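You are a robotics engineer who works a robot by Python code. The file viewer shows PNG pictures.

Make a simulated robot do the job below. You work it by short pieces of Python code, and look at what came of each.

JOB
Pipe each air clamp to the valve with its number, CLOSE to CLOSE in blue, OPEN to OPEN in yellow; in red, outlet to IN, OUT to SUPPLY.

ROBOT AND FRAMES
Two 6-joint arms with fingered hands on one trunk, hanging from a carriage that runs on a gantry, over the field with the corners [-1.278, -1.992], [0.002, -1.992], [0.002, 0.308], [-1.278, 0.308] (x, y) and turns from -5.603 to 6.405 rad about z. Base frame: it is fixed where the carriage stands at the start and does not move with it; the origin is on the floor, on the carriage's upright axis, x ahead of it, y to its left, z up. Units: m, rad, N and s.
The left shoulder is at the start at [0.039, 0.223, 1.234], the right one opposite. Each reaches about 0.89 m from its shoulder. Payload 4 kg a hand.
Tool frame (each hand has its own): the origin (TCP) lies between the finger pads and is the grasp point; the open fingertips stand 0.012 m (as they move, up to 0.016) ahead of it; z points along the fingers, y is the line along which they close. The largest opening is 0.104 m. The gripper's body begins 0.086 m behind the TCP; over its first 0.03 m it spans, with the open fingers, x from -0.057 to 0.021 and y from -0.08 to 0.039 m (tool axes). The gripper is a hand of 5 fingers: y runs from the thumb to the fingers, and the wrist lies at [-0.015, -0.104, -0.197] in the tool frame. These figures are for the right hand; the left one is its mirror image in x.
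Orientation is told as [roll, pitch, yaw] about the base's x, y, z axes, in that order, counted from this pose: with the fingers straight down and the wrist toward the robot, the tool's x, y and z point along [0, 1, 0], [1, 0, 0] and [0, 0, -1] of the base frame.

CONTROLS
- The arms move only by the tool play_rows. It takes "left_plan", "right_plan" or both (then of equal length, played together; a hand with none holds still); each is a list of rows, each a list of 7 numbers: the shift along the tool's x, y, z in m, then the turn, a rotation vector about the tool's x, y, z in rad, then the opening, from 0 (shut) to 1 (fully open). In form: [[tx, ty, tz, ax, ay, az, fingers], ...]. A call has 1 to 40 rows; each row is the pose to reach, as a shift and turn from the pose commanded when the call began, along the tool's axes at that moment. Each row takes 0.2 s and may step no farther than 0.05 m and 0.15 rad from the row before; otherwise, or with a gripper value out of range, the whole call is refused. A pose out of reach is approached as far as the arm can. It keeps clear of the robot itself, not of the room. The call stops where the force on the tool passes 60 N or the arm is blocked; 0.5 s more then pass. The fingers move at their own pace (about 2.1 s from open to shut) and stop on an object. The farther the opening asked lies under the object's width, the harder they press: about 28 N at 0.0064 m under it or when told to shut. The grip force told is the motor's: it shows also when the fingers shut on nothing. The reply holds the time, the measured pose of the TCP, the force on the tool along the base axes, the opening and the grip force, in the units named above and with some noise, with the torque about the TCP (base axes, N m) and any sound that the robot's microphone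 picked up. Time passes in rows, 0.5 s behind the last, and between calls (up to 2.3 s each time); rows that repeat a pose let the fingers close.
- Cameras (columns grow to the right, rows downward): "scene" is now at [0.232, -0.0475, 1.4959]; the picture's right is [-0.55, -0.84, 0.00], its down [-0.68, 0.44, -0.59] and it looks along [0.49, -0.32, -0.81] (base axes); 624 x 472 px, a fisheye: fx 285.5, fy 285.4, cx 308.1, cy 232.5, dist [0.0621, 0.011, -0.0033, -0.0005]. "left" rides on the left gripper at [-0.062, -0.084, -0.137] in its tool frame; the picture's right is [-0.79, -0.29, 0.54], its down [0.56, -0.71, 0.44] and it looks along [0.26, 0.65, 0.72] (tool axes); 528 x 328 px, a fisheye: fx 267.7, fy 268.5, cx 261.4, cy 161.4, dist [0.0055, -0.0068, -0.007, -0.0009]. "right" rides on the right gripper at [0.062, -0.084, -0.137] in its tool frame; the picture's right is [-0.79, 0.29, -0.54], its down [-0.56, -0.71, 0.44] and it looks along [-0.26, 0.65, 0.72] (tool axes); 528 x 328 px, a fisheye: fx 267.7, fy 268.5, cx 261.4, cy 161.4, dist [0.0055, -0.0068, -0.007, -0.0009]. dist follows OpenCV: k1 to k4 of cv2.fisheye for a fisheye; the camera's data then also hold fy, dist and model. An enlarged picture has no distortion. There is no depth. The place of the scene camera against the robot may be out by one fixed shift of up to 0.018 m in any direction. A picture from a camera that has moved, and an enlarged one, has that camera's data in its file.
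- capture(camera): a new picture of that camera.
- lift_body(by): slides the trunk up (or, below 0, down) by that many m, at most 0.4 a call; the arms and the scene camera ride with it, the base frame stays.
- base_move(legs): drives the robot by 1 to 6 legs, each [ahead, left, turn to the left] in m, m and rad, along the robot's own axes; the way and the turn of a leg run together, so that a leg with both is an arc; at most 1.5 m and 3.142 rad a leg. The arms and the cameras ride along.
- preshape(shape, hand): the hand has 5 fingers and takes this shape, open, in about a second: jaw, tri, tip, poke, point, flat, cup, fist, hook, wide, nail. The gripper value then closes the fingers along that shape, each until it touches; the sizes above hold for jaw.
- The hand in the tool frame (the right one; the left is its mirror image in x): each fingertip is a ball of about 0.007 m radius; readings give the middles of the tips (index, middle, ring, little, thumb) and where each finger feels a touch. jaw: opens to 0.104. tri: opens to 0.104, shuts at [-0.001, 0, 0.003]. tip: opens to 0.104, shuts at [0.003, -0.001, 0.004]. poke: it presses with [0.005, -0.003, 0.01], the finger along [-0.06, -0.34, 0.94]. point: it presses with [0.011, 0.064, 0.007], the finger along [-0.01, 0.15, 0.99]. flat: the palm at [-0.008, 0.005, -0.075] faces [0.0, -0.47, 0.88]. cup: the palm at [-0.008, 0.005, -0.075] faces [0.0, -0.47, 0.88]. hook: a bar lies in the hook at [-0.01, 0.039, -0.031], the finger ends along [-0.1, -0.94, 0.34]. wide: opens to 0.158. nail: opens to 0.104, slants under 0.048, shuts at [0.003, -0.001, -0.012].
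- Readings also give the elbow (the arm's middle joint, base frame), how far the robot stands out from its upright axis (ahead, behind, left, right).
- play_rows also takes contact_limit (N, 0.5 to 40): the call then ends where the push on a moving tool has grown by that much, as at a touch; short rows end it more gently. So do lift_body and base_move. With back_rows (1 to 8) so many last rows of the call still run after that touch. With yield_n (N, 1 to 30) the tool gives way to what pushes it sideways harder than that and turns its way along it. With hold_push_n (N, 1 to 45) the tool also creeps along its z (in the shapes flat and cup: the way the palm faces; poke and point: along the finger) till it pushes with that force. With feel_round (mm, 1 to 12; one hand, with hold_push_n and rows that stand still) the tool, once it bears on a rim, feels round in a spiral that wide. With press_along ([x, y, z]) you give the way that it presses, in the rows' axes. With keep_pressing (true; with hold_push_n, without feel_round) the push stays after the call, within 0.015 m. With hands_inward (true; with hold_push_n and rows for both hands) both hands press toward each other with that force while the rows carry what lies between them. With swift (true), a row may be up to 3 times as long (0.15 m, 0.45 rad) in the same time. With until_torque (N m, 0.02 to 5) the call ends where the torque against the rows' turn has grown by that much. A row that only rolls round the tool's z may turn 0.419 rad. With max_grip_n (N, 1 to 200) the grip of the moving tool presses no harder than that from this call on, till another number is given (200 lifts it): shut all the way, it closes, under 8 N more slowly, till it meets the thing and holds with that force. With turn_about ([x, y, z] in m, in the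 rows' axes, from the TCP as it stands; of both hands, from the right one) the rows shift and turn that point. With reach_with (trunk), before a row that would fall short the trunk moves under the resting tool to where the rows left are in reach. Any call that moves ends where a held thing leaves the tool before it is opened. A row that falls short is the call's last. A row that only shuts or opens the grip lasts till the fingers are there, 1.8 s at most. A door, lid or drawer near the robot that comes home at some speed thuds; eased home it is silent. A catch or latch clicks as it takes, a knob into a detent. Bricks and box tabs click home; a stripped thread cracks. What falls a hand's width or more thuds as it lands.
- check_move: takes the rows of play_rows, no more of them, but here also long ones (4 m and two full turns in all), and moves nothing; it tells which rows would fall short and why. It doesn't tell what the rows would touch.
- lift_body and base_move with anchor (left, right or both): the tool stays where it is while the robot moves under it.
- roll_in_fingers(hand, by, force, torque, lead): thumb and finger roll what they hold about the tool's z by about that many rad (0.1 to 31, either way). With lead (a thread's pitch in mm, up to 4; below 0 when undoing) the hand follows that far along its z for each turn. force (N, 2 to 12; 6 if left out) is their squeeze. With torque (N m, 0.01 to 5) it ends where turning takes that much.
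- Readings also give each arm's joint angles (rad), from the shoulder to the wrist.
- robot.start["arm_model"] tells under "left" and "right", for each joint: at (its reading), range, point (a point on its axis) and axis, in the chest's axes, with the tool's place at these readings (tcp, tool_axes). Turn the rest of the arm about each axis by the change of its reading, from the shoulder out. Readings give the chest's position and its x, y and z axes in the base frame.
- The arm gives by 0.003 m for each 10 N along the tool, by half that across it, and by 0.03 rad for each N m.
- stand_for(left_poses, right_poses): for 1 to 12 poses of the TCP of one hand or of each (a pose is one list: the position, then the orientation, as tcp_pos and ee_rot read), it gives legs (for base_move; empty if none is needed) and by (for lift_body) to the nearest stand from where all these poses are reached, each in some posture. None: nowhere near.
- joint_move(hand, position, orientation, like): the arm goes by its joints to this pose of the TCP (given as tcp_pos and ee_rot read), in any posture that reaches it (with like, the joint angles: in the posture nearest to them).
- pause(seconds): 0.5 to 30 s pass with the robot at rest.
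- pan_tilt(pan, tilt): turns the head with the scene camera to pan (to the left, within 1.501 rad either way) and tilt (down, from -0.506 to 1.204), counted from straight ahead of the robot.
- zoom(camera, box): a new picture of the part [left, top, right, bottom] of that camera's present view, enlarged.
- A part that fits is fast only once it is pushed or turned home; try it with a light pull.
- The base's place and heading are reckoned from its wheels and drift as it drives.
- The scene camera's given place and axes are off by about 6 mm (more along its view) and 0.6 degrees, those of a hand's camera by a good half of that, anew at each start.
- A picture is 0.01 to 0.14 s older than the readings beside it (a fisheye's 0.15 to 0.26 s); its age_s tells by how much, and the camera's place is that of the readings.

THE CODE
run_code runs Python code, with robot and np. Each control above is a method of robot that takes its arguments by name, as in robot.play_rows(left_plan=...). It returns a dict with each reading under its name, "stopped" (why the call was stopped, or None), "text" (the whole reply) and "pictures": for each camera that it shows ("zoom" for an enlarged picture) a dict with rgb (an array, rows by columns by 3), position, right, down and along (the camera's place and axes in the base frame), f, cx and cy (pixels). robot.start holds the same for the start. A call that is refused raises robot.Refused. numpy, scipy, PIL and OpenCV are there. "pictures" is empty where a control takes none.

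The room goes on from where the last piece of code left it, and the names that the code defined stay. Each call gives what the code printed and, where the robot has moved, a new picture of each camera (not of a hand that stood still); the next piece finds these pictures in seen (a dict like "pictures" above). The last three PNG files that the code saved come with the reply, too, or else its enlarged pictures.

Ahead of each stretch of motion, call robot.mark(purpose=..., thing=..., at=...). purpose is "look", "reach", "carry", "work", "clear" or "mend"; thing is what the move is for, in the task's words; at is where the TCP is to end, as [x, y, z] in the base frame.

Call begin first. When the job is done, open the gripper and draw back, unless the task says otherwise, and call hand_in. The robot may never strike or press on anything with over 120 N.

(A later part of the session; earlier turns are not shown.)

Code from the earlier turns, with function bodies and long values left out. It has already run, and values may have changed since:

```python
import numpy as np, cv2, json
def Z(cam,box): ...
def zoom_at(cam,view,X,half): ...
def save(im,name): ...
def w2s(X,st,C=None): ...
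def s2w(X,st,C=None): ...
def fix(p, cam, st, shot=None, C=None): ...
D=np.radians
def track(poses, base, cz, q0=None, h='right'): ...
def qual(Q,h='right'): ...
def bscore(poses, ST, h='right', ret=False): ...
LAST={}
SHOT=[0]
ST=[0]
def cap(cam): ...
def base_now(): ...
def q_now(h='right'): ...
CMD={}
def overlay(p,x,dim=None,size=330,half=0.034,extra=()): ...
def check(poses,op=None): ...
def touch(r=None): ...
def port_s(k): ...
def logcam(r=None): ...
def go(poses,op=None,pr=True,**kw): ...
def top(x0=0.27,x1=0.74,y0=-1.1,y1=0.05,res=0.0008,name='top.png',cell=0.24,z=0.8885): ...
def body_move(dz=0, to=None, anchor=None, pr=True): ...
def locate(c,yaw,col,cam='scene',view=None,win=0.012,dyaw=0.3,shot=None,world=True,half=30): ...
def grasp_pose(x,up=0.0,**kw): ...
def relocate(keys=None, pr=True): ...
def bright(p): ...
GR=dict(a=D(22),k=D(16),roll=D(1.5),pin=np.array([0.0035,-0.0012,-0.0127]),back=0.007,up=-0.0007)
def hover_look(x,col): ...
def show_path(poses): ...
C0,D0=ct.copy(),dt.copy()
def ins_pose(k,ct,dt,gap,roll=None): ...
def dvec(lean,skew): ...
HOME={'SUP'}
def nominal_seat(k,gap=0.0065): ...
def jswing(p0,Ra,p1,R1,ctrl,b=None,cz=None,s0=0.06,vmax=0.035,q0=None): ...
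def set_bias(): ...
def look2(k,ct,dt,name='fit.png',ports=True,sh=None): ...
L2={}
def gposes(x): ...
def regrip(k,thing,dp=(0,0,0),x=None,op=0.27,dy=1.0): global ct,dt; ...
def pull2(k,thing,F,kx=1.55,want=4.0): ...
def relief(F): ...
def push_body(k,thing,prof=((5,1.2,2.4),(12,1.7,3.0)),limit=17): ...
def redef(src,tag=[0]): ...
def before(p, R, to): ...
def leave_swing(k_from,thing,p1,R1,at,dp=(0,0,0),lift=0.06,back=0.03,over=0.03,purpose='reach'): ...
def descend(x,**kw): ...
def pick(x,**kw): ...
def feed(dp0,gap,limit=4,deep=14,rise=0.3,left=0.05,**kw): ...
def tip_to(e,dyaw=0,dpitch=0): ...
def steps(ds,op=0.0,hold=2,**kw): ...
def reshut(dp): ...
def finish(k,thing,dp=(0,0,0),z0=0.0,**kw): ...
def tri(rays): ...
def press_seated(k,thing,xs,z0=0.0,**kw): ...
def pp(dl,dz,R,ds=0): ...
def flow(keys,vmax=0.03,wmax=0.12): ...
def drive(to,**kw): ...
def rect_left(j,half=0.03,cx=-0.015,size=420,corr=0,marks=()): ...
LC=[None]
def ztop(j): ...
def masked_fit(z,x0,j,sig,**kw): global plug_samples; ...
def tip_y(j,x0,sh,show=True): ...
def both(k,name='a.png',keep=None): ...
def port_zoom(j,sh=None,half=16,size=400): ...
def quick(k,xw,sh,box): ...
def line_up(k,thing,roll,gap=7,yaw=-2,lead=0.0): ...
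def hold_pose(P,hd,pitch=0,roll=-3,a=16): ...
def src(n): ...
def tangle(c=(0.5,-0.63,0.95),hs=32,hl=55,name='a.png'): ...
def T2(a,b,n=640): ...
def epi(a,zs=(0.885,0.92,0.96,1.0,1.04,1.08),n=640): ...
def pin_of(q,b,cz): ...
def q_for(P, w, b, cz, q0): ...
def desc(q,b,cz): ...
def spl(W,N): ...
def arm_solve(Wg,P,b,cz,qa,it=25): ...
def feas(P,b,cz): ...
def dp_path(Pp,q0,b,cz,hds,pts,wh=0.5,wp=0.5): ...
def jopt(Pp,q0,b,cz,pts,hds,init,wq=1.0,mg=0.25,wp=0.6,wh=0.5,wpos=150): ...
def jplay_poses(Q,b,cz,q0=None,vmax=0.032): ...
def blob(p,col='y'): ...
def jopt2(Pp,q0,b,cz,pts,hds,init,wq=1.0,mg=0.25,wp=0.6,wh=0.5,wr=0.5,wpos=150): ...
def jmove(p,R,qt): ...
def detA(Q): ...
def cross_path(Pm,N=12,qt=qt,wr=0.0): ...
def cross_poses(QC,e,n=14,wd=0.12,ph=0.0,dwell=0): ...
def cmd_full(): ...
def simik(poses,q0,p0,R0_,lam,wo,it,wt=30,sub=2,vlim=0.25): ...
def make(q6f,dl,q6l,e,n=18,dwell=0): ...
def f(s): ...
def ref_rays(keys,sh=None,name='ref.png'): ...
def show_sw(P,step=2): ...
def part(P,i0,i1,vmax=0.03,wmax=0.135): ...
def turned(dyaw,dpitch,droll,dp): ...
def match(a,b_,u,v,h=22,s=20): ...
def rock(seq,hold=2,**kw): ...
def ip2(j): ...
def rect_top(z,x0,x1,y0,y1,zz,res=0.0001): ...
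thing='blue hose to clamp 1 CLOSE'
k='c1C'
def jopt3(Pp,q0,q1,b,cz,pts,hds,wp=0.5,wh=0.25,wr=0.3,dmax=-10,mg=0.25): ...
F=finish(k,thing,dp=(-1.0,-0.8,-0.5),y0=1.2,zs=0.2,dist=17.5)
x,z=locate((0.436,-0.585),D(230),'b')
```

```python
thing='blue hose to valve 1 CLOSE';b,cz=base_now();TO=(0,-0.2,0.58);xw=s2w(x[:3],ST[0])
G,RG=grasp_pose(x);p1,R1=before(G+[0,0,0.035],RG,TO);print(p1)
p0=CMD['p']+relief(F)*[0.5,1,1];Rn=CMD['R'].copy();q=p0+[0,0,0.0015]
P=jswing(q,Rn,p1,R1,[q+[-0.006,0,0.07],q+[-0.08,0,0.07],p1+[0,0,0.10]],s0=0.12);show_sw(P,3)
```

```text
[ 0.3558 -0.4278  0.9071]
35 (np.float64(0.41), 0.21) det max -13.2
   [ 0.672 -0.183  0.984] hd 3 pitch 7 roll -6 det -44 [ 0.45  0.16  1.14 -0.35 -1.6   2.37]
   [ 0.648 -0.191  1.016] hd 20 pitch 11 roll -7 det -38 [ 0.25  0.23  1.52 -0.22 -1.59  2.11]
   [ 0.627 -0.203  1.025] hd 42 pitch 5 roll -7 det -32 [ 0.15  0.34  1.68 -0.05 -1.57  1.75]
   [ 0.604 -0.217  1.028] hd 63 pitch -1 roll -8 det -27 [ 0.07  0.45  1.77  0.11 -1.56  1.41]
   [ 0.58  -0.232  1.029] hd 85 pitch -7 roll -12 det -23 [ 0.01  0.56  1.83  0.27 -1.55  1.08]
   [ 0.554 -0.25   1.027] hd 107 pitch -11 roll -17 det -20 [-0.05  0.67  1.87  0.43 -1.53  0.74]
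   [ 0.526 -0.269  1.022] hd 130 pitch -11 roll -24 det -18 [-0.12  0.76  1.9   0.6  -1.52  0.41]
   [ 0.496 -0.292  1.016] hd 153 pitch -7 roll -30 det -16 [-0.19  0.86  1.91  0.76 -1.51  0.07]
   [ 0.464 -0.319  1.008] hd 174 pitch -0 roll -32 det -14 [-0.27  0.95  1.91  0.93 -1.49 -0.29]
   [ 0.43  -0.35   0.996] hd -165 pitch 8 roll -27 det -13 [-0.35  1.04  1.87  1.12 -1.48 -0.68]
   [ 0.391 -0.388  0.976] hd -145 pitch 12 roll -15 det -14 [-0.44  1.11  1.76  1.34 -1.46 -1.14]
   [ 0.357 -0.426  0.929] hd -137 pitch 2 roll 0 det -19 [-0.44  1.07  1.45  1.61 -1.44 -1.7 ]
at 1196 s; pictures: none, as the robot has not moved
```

```python
r=leave_swing('c1C',thing,p1,R1,G,dp=relief(F)*[0.5,1,1],lift=0.07,back=0.03,over=0.10)
body_move(dz=1.505-base_now()[1],to=TO);b,cz=base_now()
sh,view=relocate()
xh=np.r_[w2s(xw,ST[0]),x[3:]];x1=hover_look(xh,'b');x1[3]%=2*np.pi
```

```text
rows 35 qual (np.float64(0.41), 0.21)
[[0.674, -0.181, 0.971], [0.642, -0.192, 1.007], [0.61, -0.21, 1.014], [0.577, -0.233, 1.016], [0.542, -0.26, 1.013], [0.504, -0.291, 1.007], [0.463, -0.326, 0.997], [0.417, -0.368, 0.979], [0.363, -0.421, 0.933]]
t 1204.3  F [0.5, 0.5, 0.4] []
t 1205.5 stop None | tcp [ 0.3561 -0.4258  0.9519] F [0.2, -0.4, 0.0] w 0.0235 g 0.0 q [-0.43  1.04  1.38  1.65 -1.43 -1.76] cz 1.5067
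t 1207.4 stop None | tcp [ 0.4346 -0.5762  0.9528] F [0.3, 0.4, -0.4] w 0.0235 g 0.0 q [-0.43  1.04  1.38  1.65 -1.43 -1.76] cz 1.5065
   base [-0.0005 -0.1983  0.583 ]
   aim-meas [ 0.8 -0.5 -0.3] [-3.1 -4.4  7.9]
stand 16 ports ['v1C'] drift mm [ 0.7 -4.1  1.9] was [ 0.3 -2.6  2.5] rms px 0.01
   camera pose - aim mm [0.4 2.2 0.4] [ 3.   5.7 -9.2]
plug right [ 0.4362 -0.5837  0.8883] yaw 232.8 pitch -0.4 inl 0.73 score 1.36
   vs scene mm [ 0.4  2.5 -0. ] deg -0.4
at 1207 s; pictures: scene, right, left, fit.png
```

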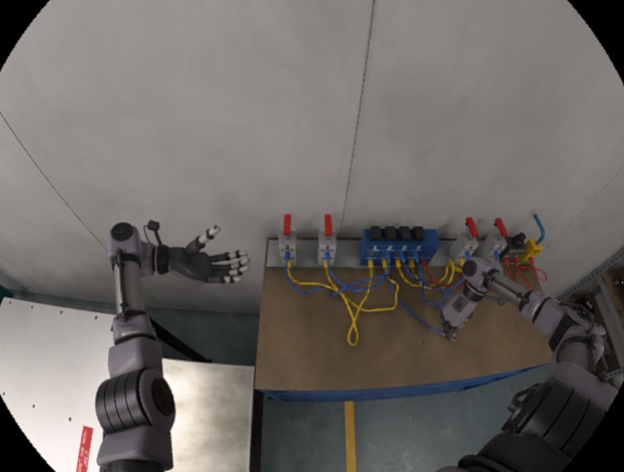

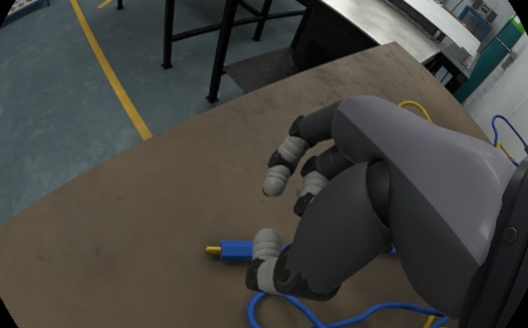

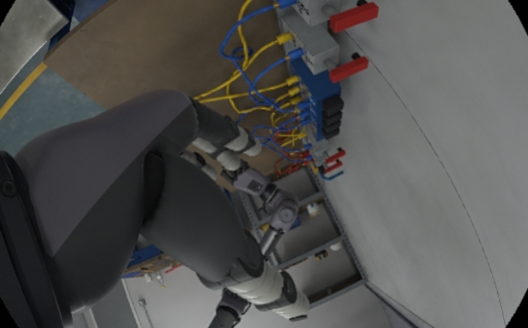

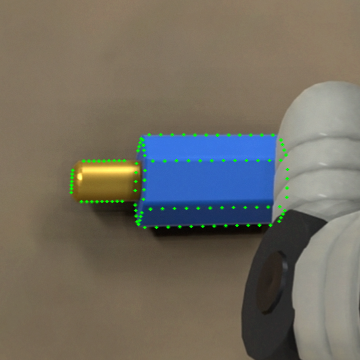

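```python
r=pick(x1)
```

```text
t 1209.8  tcp [0.439, -0.5791, 0.8732] aim [ 0.4405 -0.5781  0.8721] mean F [-1.93, 1.41, 7.42] T [0.03, 0.06, 0.02]
   tips [[0.0075, 0.013, -0.0143], [-0.0098, -0.0041, -0.0502], [0.0012, -0.0142, -0.0156]] touch [[0.0032, 0.0156, -0.0092], None, None, None, [0.0039, -0.0077, -0.0156]]
landed True
t 1211.1  tcp [0.44, -0.5788, 0.8718] F [-2.8, 1.8, 6.5] [-2.21, 1.13, 9.87] w 0.0148 grip 27.6 []
   tips [[0.0074, 0.0099, -0.0147], [-0.0098, -0.0041, -0.0502], [0.0002, -0.0121, -0.0148]] touch [[0.0051, 0.0087, -0.0128], None, None, None, [0.0019, -0.0078, -0.0157]]
at 1211 s; pictures: scene, right, r.png
```

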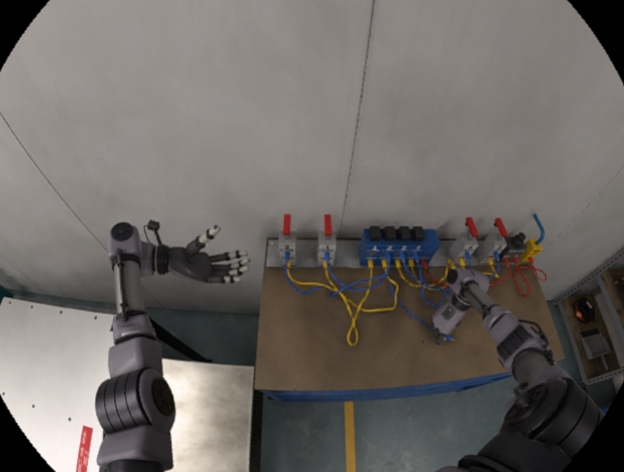

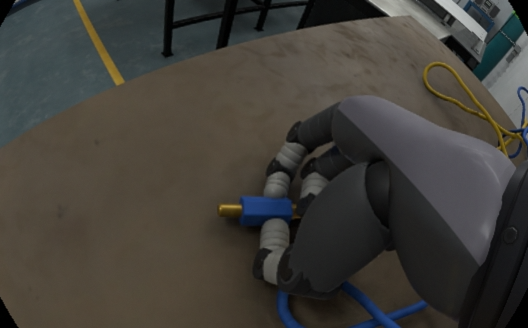

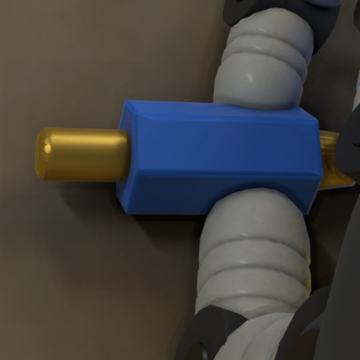

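```python
k='v1C';LC[0]=None;dt=dvec(15,24);ct=np.array([0.0035,-0.0013,-0.0127])+dt*0.007;b,cz=base_now();qn=q_now()
pre,Rp=ins_pose(k,ct,dt,0.034);q1=track([(pre,Rp)],b,cz)[0];Pn=pin_of(qn,b,cz)[0];N=22
PP=spl([Pn,(0.445,-0.582,0.96),(0.49,-0.575,1.05),(0.525,-0.47,1.08),(0.575,-0.365,1.03),pin_of(q1,b,cz)[0]],N)
QQ,c=jopt3(PP,qn,q1,b,cz,np.interp(np.arange(N),[0,6,16,21],[2,20,15,0]),np.interp(np.arange(N),[0,8,12,21],[232,220,165,0]));print(c)
PS=jplay_poses(QQ,b,cz,vmax=0.028);show_sw(PS,3);print(len(PS))
i1=int(np.argmin([np.linalg.norm(p+R@GR['pin']-[0.495,-0.565,1.06]) for p,R in PS]))+1;print(i1)
robot.mark(purpose='carry',thing=thing,at=ins_pose(k,ct,dt,-0.007)[0].tolist())
r=go(part(PS,0,i1,vmax=0.026),0.0,max_grip_n=200)
vs=fix(cap('scene'),'scene',ST[0]);vl=fix(cap('left'),'left',ST[0])
a=zoom_at('scene',vs,np.array([0.60,-0.44,0.92]),35);c_=zoom_at('left',vl,np.array([0.60,-0.44,0.95]),45)
zs_,zl_=fix(a,'scene',ST[0]),fix(c_,'left',ST[0]);save(np.hstack([cv2.resize(bright(q)['rgb'],(640,640),interpolation=cv2.INTER_CUBIC) for q in(a,c_)]),'a.png')
```

```text
1.0896965672978256
38 (np.float64(0.25), 0.17) det max -16.8
   [ 0.44  -0.578  0.895] hd -128 pitch 1 roll 2 det -24 [-0.12  0.78  0.99  1.33 -1.56 -1.94]
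   [ 0.447 -0.581  0.969] hd -132 pitch 13 roll 3 det -23 [-0.2   0.91  1.22  1.42 -1.71 -1.6 ]
   [ 0.483 -0.578  1.041] hd -143 pitch 23 roll -9 det -19 [-0.21  1.04  1.42  1.41 -1.75 -1.18]
   [ 0.509 -0.53   1.075] hd -165 pitch 23 roll -23 det -17 [-0.17  1.06  1.59  1.33 -1.75 -0.67]
   [ 0.522 -0.479  1.08 ] hd 172 pitch 17 roll -32 det -17 [-0.12  1.    1.69  1.21 -1.73 -0.22]
   [ 0.532 -0.439  1.074] hd 151 pitch 10 roll -37 det -18 [-0.09  0.92  1.74  1.07 -1.72  0.18]
   [ 0.543 -0.409  1.063] hd 130 pitch 3 roll -38 det -19 [-0.07  0.83  1.77  0.9  -1.71  0.55]
   [ 0.555 -0.386  1.049] hd 109 pitch -2 roll -36 det -21 [-0.05  0.73  1.77  0.73 -1.72  0.91]
   [ 0.569 -0.369  1.035] hd 88 pitch -5 roll -32 det -24 [-0.02  0.62  1.75  0.55 -1.73  1.24]
   [ 0.585 -0.358  1.021] hd 66 pitch -7 roll -27 det -27 [ 0.03  0.52  1.69  0.38 -1.75  1.56]
   [ 0.603 -0.35   1.006] hd 44 pitch -7 roll -22 det -32 [ 0.09  0.42  1.59  0.2  -1.76  1.87]
   [ 0.622 -0.344  0.991] hd 22 pitch -6 roll -16 det -37 [ 0.19  0.32  1.43  0.03 -1.76  2.19]
   [ 0.642 -0.34   0.976] hd 3 pitch -2 roll -10 det -41 [ 0.3   0.24  1.21 -0.13 -1.71  2.51]
38
8
t 1213.9 stop None | tcp [ 0.4905 -0.5748  1.0463] F [0.0, 1.6, -0.6] w 0.0098 g 12.8 q [-0.2   1.07  1.48  1.39 -1.75 -1.02] cz 1.5065
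    right_touch: [[0.0049, 0.0071, -0.012], -, -, -, [0.001, -0.0077, -0.0144]]
at 1214 s; pictures: scene, right, a.png
```

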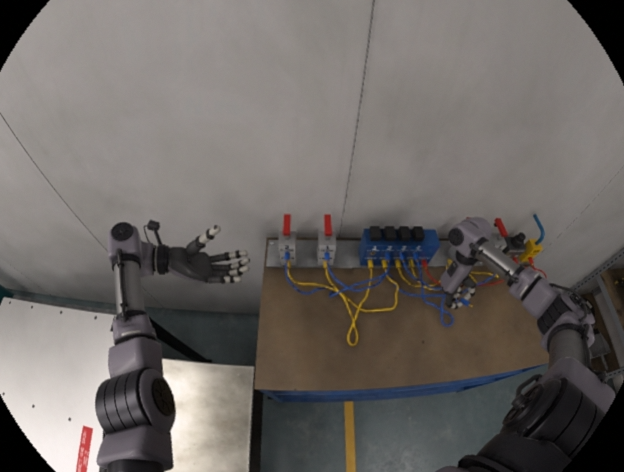

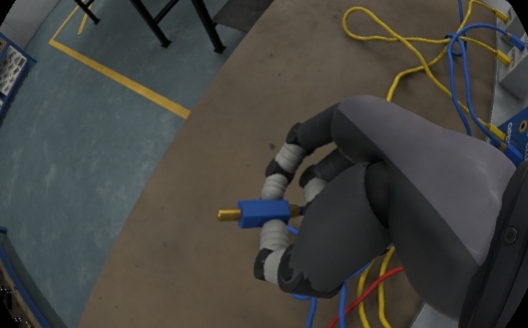

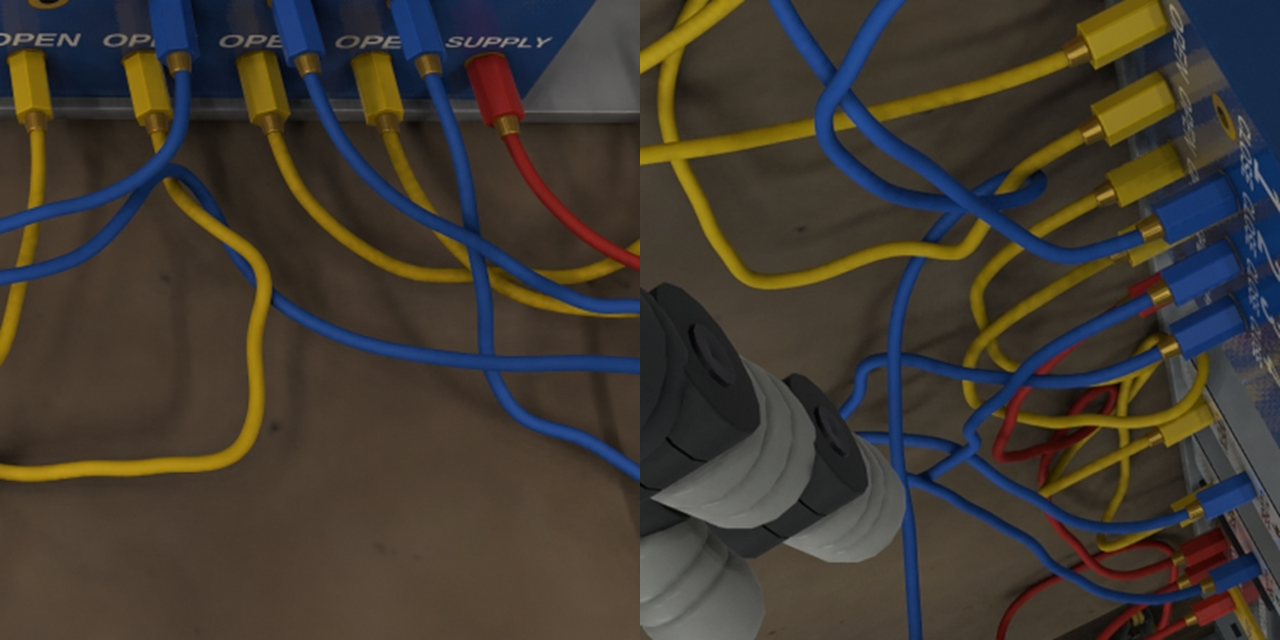

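```python
qn=q_now();Pn=pin_of(qn,b,cz)[0];N=18
PP=spl([Pn,(0.53,-0.575,1.14),(0.55,-0.47,1.135),(0.585,-0.365,1.04),pin_of(q1,b,cz)[0]],N)
QQ,c=jopt3(PP,qn,q1,b,cz,np.interp(np.arange(N),[0,4,12,17],[25,32,18,0]),np.interp(np.arange(N),[0,4,8,17],[212,205,160,0]));print(c)
PS=jplay_poses(QQ,b,cz,vmax=0.028);show_sw(PS,3);T=track(PS,b,cz,qn)
if qual(T)[0]>0.12 and detA(T).max()<-7:
    r=go(PS,0.0);logcam();ct,dt=look2(k,ct,dt);set_bias();top(0.36,0.74,-0.70,-0.1,res=0.0007)
```

```text
1.0714891262401744
32 (np.float64(0.24), 0.16) det max -11.0
   [ 0.498 -0.569  1.067] hd -151 pitch 24 roll -15 det -17 [-0.21  1.09  1.49  1.41 -1.76 -0.99]
   [ 0.526 -0.575  1.136] hd -165 pitch 26 roll -23 det -11 [-0.2   1.27  1.53  1.54 -1.76 -0.74]
   [ 0.545 -0.503  1.146] hd 172 pitch 21 roll -28 det -13 [-0.09  1.21  1.61  1.51 -1.73 -0.27]
   [ 0.552 -0.443  1.123] hd 150 pitch 16 roll -32 det -16 [-0.03  1.07  1.69  1.34 -1.7   0.17]
   [ 0.559 -0.409  1.097] hd 129 pitch 10 roll -36 det -18 [-0.02  0.94  1.73  1.13 -1.7   0.57]
   [ 0.567 -0.386  1.073] hd 108 pitch 3 roll -37 det -20 [-0.02  0.82  1.76  0.9  -1.71  0.93]
   [ 0.578 -0.371  1.051] hd 87 pitch -2 roll -34 det -22 [-0.    0.69  1.75  0.68 -1.73  1.27]
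   [ 0.591 -0.36   1.031] hd 65 pitch -5 roll -29 det -26 [ 0.03  0.57  1.7   0.47 -1.75  1.58]
   [ 0.607 -0.352  1.012] hd 44 pitch -6 roll -24 det -31 [ 0.09  0.45  1.61  0.27 -1.76  1.89]
   [ 0.624 -0.345  0.994] hd 22 pitch -6 roll -17 det -37 [ 0.19  0.34  1.44  0.07 -1.76  2.2 ]
   [ 0.642 -0.34   0.976] hd 3 pitch -2 roll -10 det -41 [ 0.3   0.25  1.22 -0.13 -1.72  2.51]
t 1220.8 stop None | tcp [ 0.6433 -0.3386  0.9612] F [-0.2, -0.4, 0.1] w 0.0095 g 12.5 q [ 0.32  0.24  1.18 -0.15 -1.7   2.55] cz 1.5065
    right_touch: [[0.0061, 0.0067, -0.0122], -, -, -, [0.0003, -0.0081, -0.014]]
pnp ['v1C'] shift mm [-0.5 -2.2  0.4] rms 0.1
held [  8.5  -3.4 -10.5] lean 12.5 skew 25.3 low by 1.2 | tip rel port [-35.9  -2.8   2.7] reading [-36.6  -1.5   0.9] yaw,pitch [1.1 4.9] | scores right 0.74 left 0.50 ring 0.20 [-3.  3.] dl -1.7 dx 0.5
   aim minus true, mm [-0.4  1.7 -2.2]
at 1221 s; pictures: scene, right, fit.png, top.png
```

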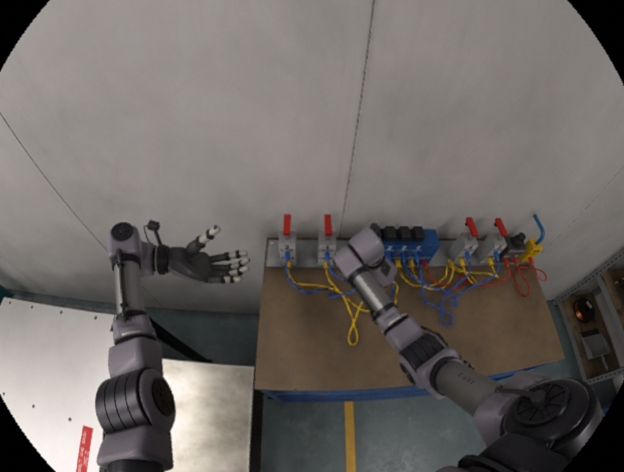

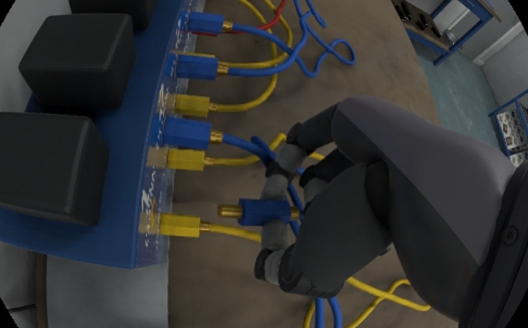

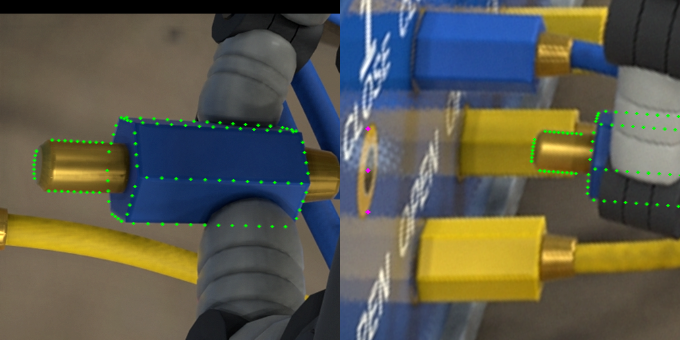

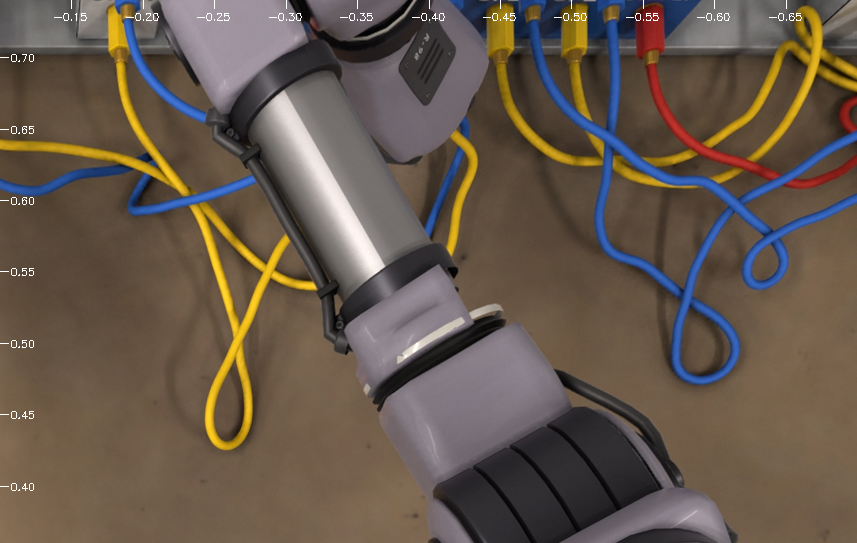

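```python
sh=SHOT[0];E=ref_rays(['v1O','v2C','v2O'],sh,name='ref0.png')
e,info=line_up(k,thing,L2['x'][5],yaw=-3);print(LAST['right_ft_force'],np.round(q_now(),2),check([(CMD['p']+[0.02,0,0.003],CMD['R'])],0.0).split('\n')[0])
X,yw=port_s(k);zt=fix(Z('right',[170,110,350,290]),'right',ST[0],sh)
im=rect_top(zt,X[0]-0.05,X[0]+0.005,X[1]-0.075,X[1]+0.035,X[2],res=0.000125);im[:,280]=(255,0,255);im[:,680]=(255,0,255);print(zt['position'],X,port_s('v2C')[0]);save(np.clip(im*1.5,0,255).astype(np.uint8),'a.png')
```

```text
v1O score 0.61 [-0.   0.3 -0. ] slope 0.12
v2C score 0.60 [-0.2  0.3  0. ] slope 0.49
v2O score 0.57 [-0.5  0.1 -0. ] slope 0.37
own slope 0.16
t 1222.1 grip 12.6 quick: tip [-6.6 -0.5  0.8] yaw,pitch [-2.5  2. ] scores [0.69 0.64 0.   0.8 ]
[-0.2, 0.0, 0.2] [ 0.48  0.25  0.94 -0.13 -1.67  2.57] every row is in reach
[ 0.7316 -0.3157  1.1197] [ 0.7124 -0.3386  0.9752] [ 0.7125 -0.3886  0.9752]
at 1222 s; pictures: scene, right, ref0.png, fit.png, a.png
```

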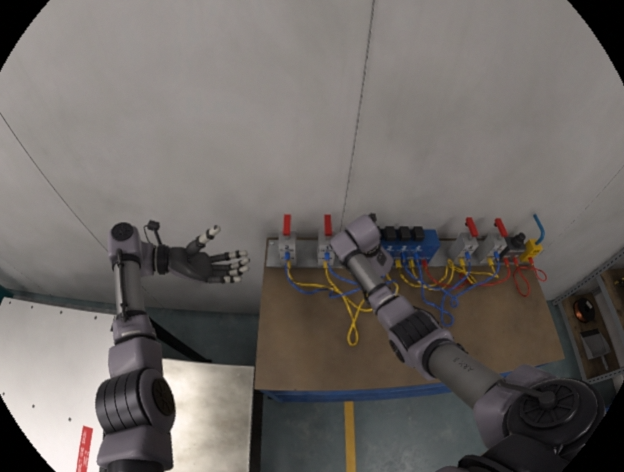

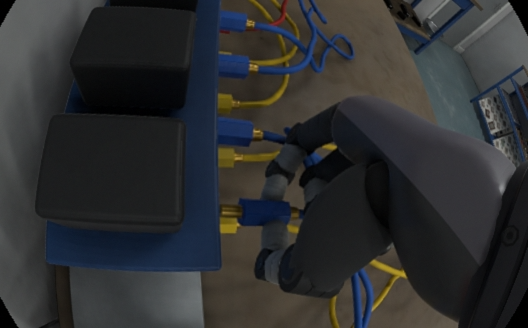

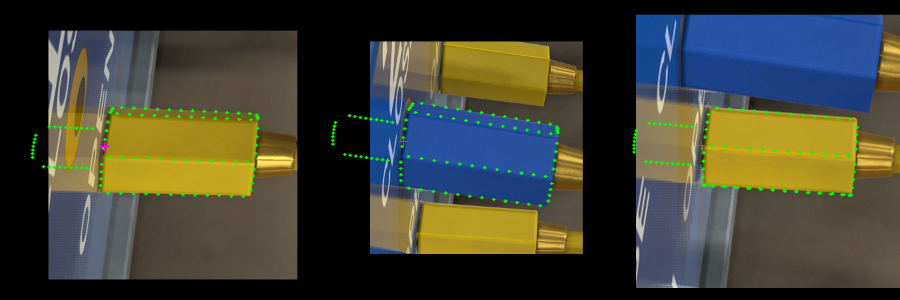

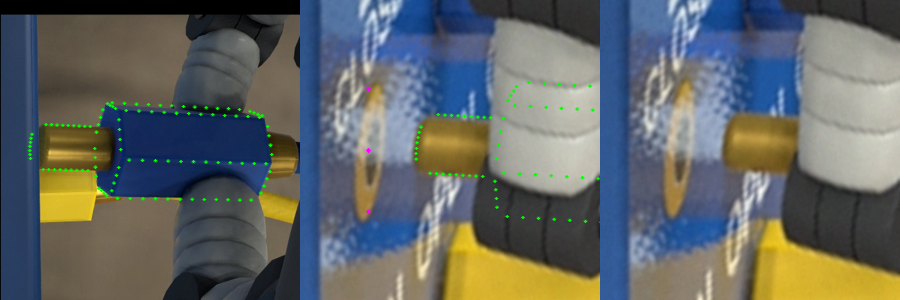

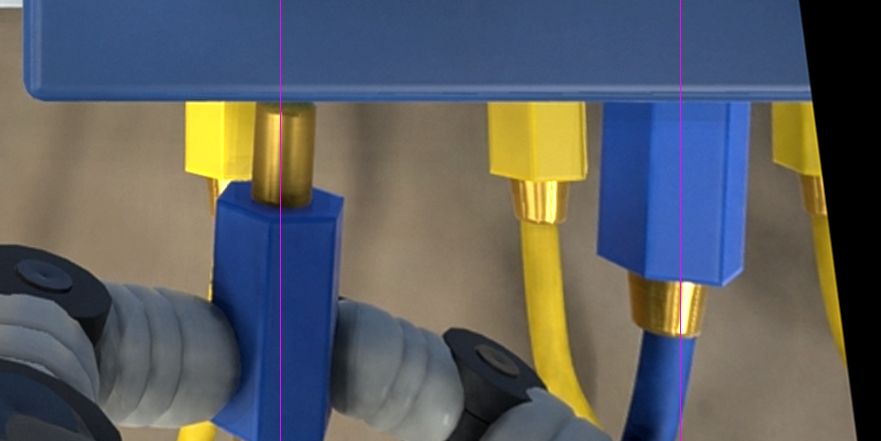

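```python
r=feed((0,0.3,-0.7),6.6,limit=8,deep=11.0);both(k)
```

```text
feed t 1224.2  of 9 F [-4.1, -0.6, -1.9] grip 28.0 tip [ 8.2  0.4 -0.5] []
at 1224 s; pictures: scene, right, a.png
```

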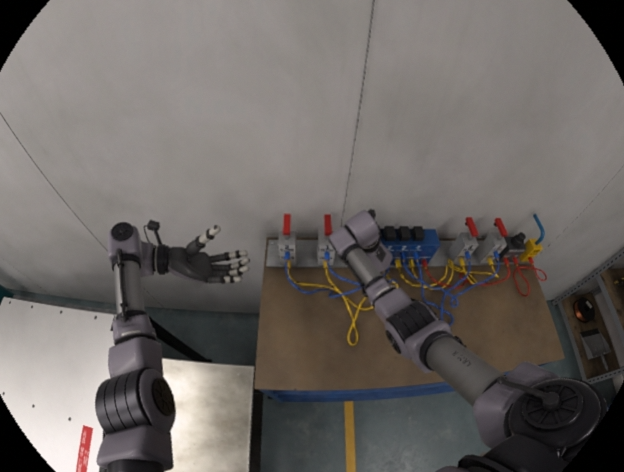

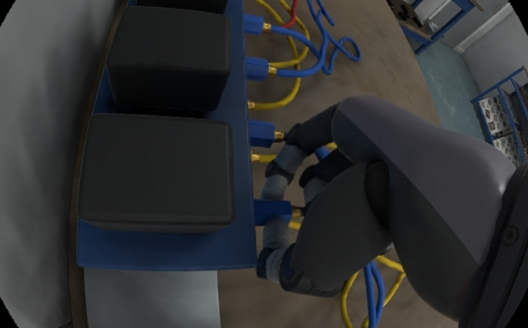

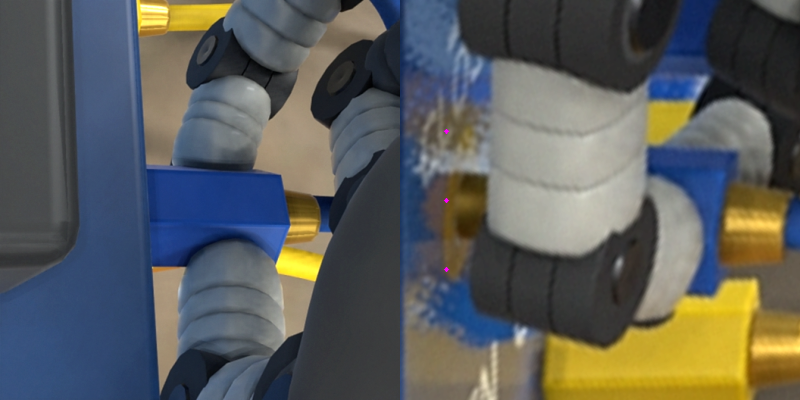

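```python
r=regrip(k,thing,(-2.0,-0.3,-0.9),x=nominal_seat(k,0.0080)+[0,0,-0.001,0,0,0],op=0.26);both(k);touch()
```

```text
t 1226.9  F [0.8, 2.0, -0.9] None tip [ 5.6  1.3 -1.6] []
   tips [[0.0075, 0.0166, -0.0119], [-0.0101, -0.0034, -0.0472], [0.0, -0.0201, -0.0127]] touch None
at 1227 s; pictures: scene, right, a.png
```

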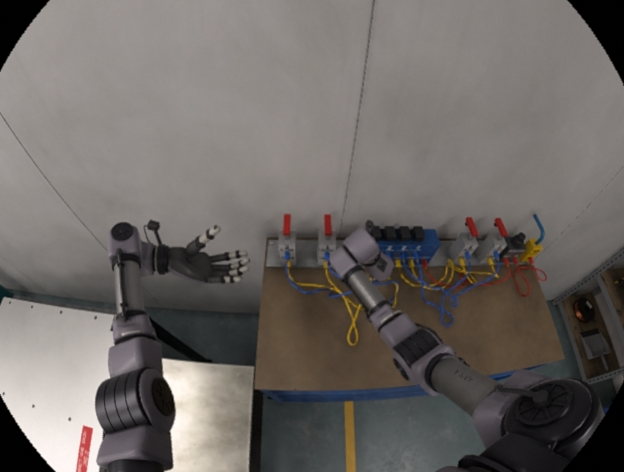

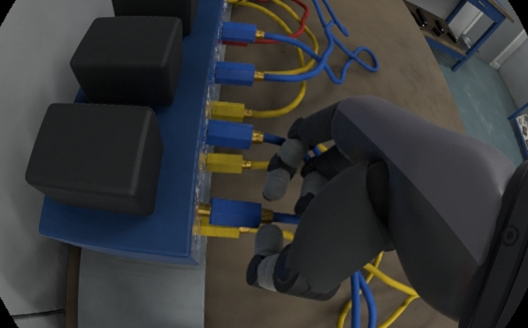

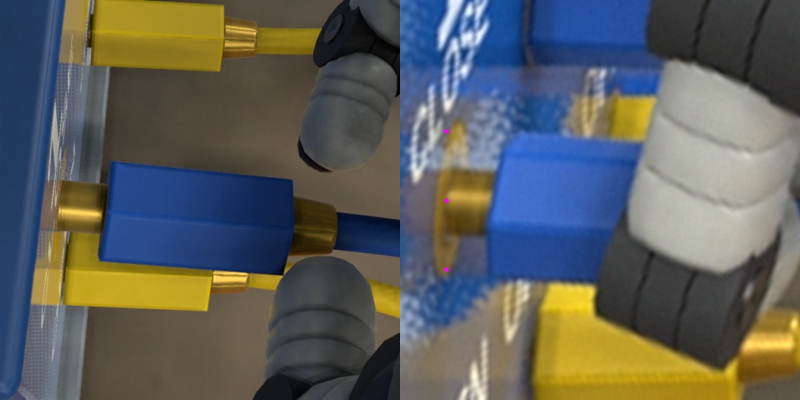

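```python
F=finish(k,thing,dp=(-1.0,1.4,-0.4),y0=1.3,zs=0.2,dist=17.5);print(k in HOME,len(HOME),sorted(HOME))
```

```text
shut t 1229.0 F [-0.8, -0.3, 0.5] w 0.0016 grip 12.4
   tips [[0.0059, 0.0055, -0.013], [-0.0102, -0.0025, -0.0556], [-0.0001, -0.0103, -0.0147]] touch [[0.0066, 0.0007, -0.0129], None, None, None, [0.0043, -0.0057, -0.0133]]
level 0.7499999999999998
push t 1231.1  from [ 4.   1.4 -1.4] F [-14.75  -2.34  -2.46] grip 28.3 tip [12.1  2.1 -3. ] ['heard: snap']
glide [-12.1  -2.1  -3.9] t 1232.4 F [ 2.16 -0.98 -1.86] grip 28.2 tip [10.1  1.6 -1.5]  
True 20 ['AIR', 'IN', 'OUT', 'SUP', 'c1C', 'c1O', 'c2C', 'c2O', 'c3C', 'c3O', 'c4C', 'c4O', 'v1C', 'v1O', 'v2C', 'v2O', 'v3C', 'v3O', 'v4C', 'v4O']
at 1232 s; pictures: scene, right, a.png
```

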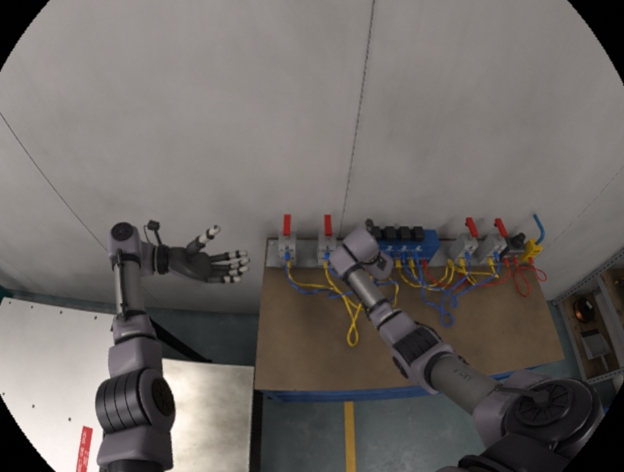

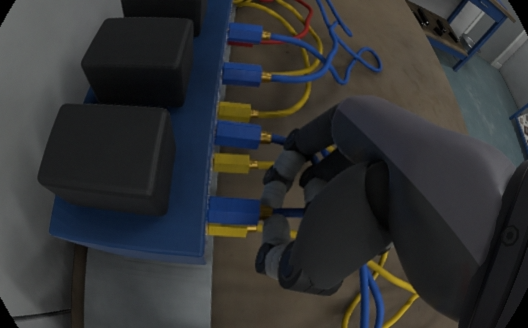

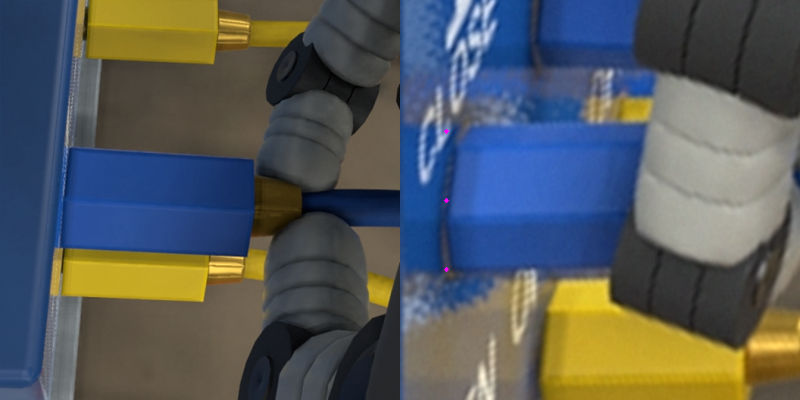

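```python
b,cz=base_now();p0=CMD['p']+relief(F)*[0.5,1,1];Rn=CMD['R'].copy();q=p0+[0,0,0.0015]
for P_,hd,pt in[((0.42,-0.40,1.08),30,0),((0.40,-0.38,1.08),40,-10),((0.45,-0.40,1.10),20,0),((0.42,-0.42,1.10),25,10)]:
    p1,R1=hold_pose(P_,hd,pt,roll=-8,a=18);P=jswing(q,Rn,p1,R1,[q+[-0.006,0,0.08],q+[-0.08,0,0.10]],s0=0.12)
    if P is None:print(P_,'none');continue
    T=track(P,b,cz,q_now());print(P_,hd,len(P),qual(T),np.round(detA(T).max(),1),np.round(T[-1],2))
```

```text
(0.42, -0.4, 1.08) 30 11 (np.float64(0.12), 0.21) -10.4 [-0.51  0.28  2.35 -0.2  -1.89  2.22]
(0.4, -0.38, 1.08) 40 12 (np.float64(0.03), 0.18) -12.6 [-0.42  0.11  2.32 -0.39 -1.97  1.81]
(0.45, -0.4, 1.1) none
(0.42, -0.42, 1.1) 25 11 (np.float64(0.06), 0.23) -7.0 [-0.69  0.43  2.45 -0.15 -1.75  2.55]
at 1232 s; pictures: none, as the robot has not moved
```

```python
best=None
for P_,hd,pt in[((0.45,-0.38,1.07),32,0),((0.44,-0.39,1.07),38,0),((0.45,-0.38,1.06),30,5),((0.46,-0.39,1.07),35,0)]:
    p1,R1=hold_pose(P_,hd,pt,roll=-8,a=18);P=jswing(q,Rn,p1,R1,[q+[-0.006,0,0.08],q+[-0.08,0,0.10]],s0=0.12,vmax=0.03)
    if P is None:continue
    T=track(P,b,cz,q_now());s=qual(T)[0];print(P_,hd,len(P),qual(T),np.round(detA(T).max(),1))
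    if detA(T).max()<-9 and(best is None or s>best[0]):best=(s,P)
P=best[1];show_path(P);i0=int(np.argmax([p[2]-q[2]>0.055 for p,R in P]));ops=[0.22,0.22]+list(np.interp(np.arange(len(P)),[i0,len(P)-1],[0.22,1.0]))
robot.mark(purpose='clear',thing='all hoses piped',at=P[-1][0].tolist())
r=go([(p0,Rn),(q,Rn)]+P,ops);print(r['left_tcp_pos'],r['left_width'])
top(0.27,0.76,-1.12,0.07,res=0.0008)
```

```text
(0.45, -0.38, 1.07) 32 12 (np.float64(0.13), 0.17) -13.8
(0.44, -0.39, 1.07) 38 12 (np.float64(0.2), 0.18) -11.9
(0.45, -0.38, 1.06) 30 11 (np.float64(0.25), 0.19) -14.5
(0.46, -0.39, 1.07) 35 11 (np.float64(0.16), 0.19) -12.7
[[0.675, -0.337, 0.973], [0.669, -0.337, 0.994], [0.652, -0.338, 1.019], [0.628, -0.341, 1.036], [0.6, -0.344, 1.045], [0.571, -0.349, 1.05], [0.541, -0.355, 1.052], [0.512, -0.361, 1.052], [0.483, -0.369, 1.05], [0.461, -0.374, 1.048], [0.45, -0.377, 1.047]]
t 1235.5 stop None | tcp [ 0.4494 -0.376   1.0442] F [-0.4, -0.7, -1.4] w 0.0688 g 0.1 q [-0.44  0.24  2.23 -0.24 -1.75  2.24] cz 1.5057
[0.5519, 0.0509, 1.2626] 0.1037
at 1236 s; pictures: scene, right, top.png
```

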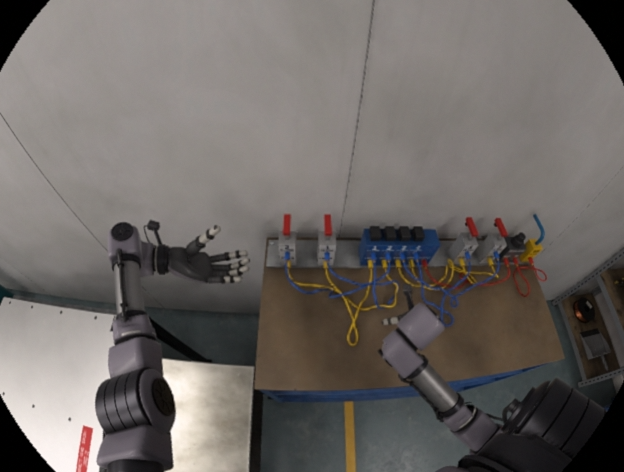

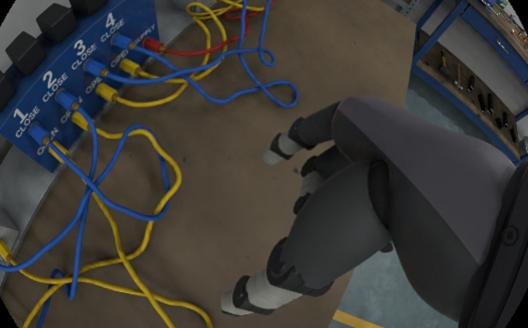

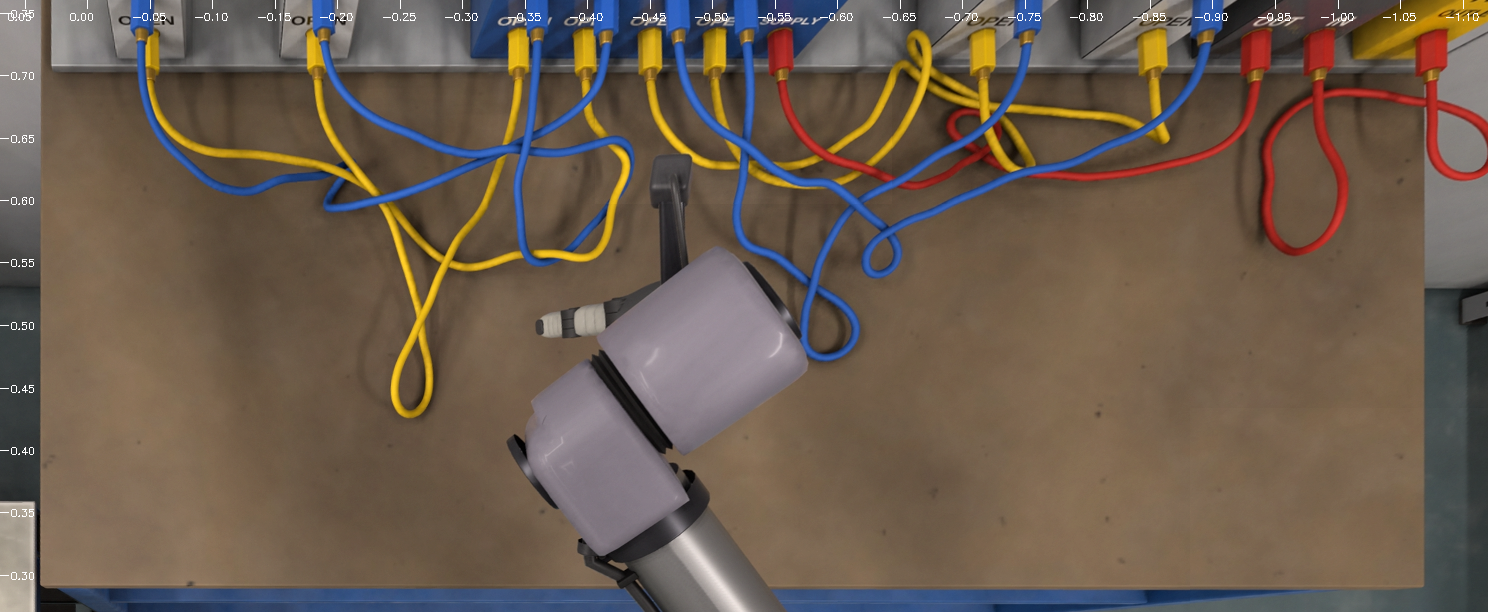

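```python
vs=fix(cap('scene'),'scene',ST[0]);ims=[]
for c,h in[((0.70,-0.115,0.97),36),((0.70,-0.43,0.97),42),((0.70,-0.745,0.97),30),((0.70,-0.97,0.96),30)]:
    z=zoom_at('scene',vs,np.array(c),h);ims.append(cv2.resize(bright(z)['rgb'],(700,700),interpolation=cv2.INTER_CUBIC))
save(np.hstack(ims[:2]),'a.png');save(np.hstack(ims[2:]),'b.png')
vl=fix(cap('left'),'left',ST[0]);ims=[]
for c,h in[((0.69,-0.12,0.96),50),((0.69,-0.45,0.96),32)]:
    z=zoom_at('left',vl,np.array(c),h);ims.append(cv2.resize(bright(z)['rgb'],(700,700),interpolation=cv2.INTER_CUBIC))
save(np.hstack(ims),'c.png')
```

```text
at 1236 s; pictures: a.png, b.png, c.png
```

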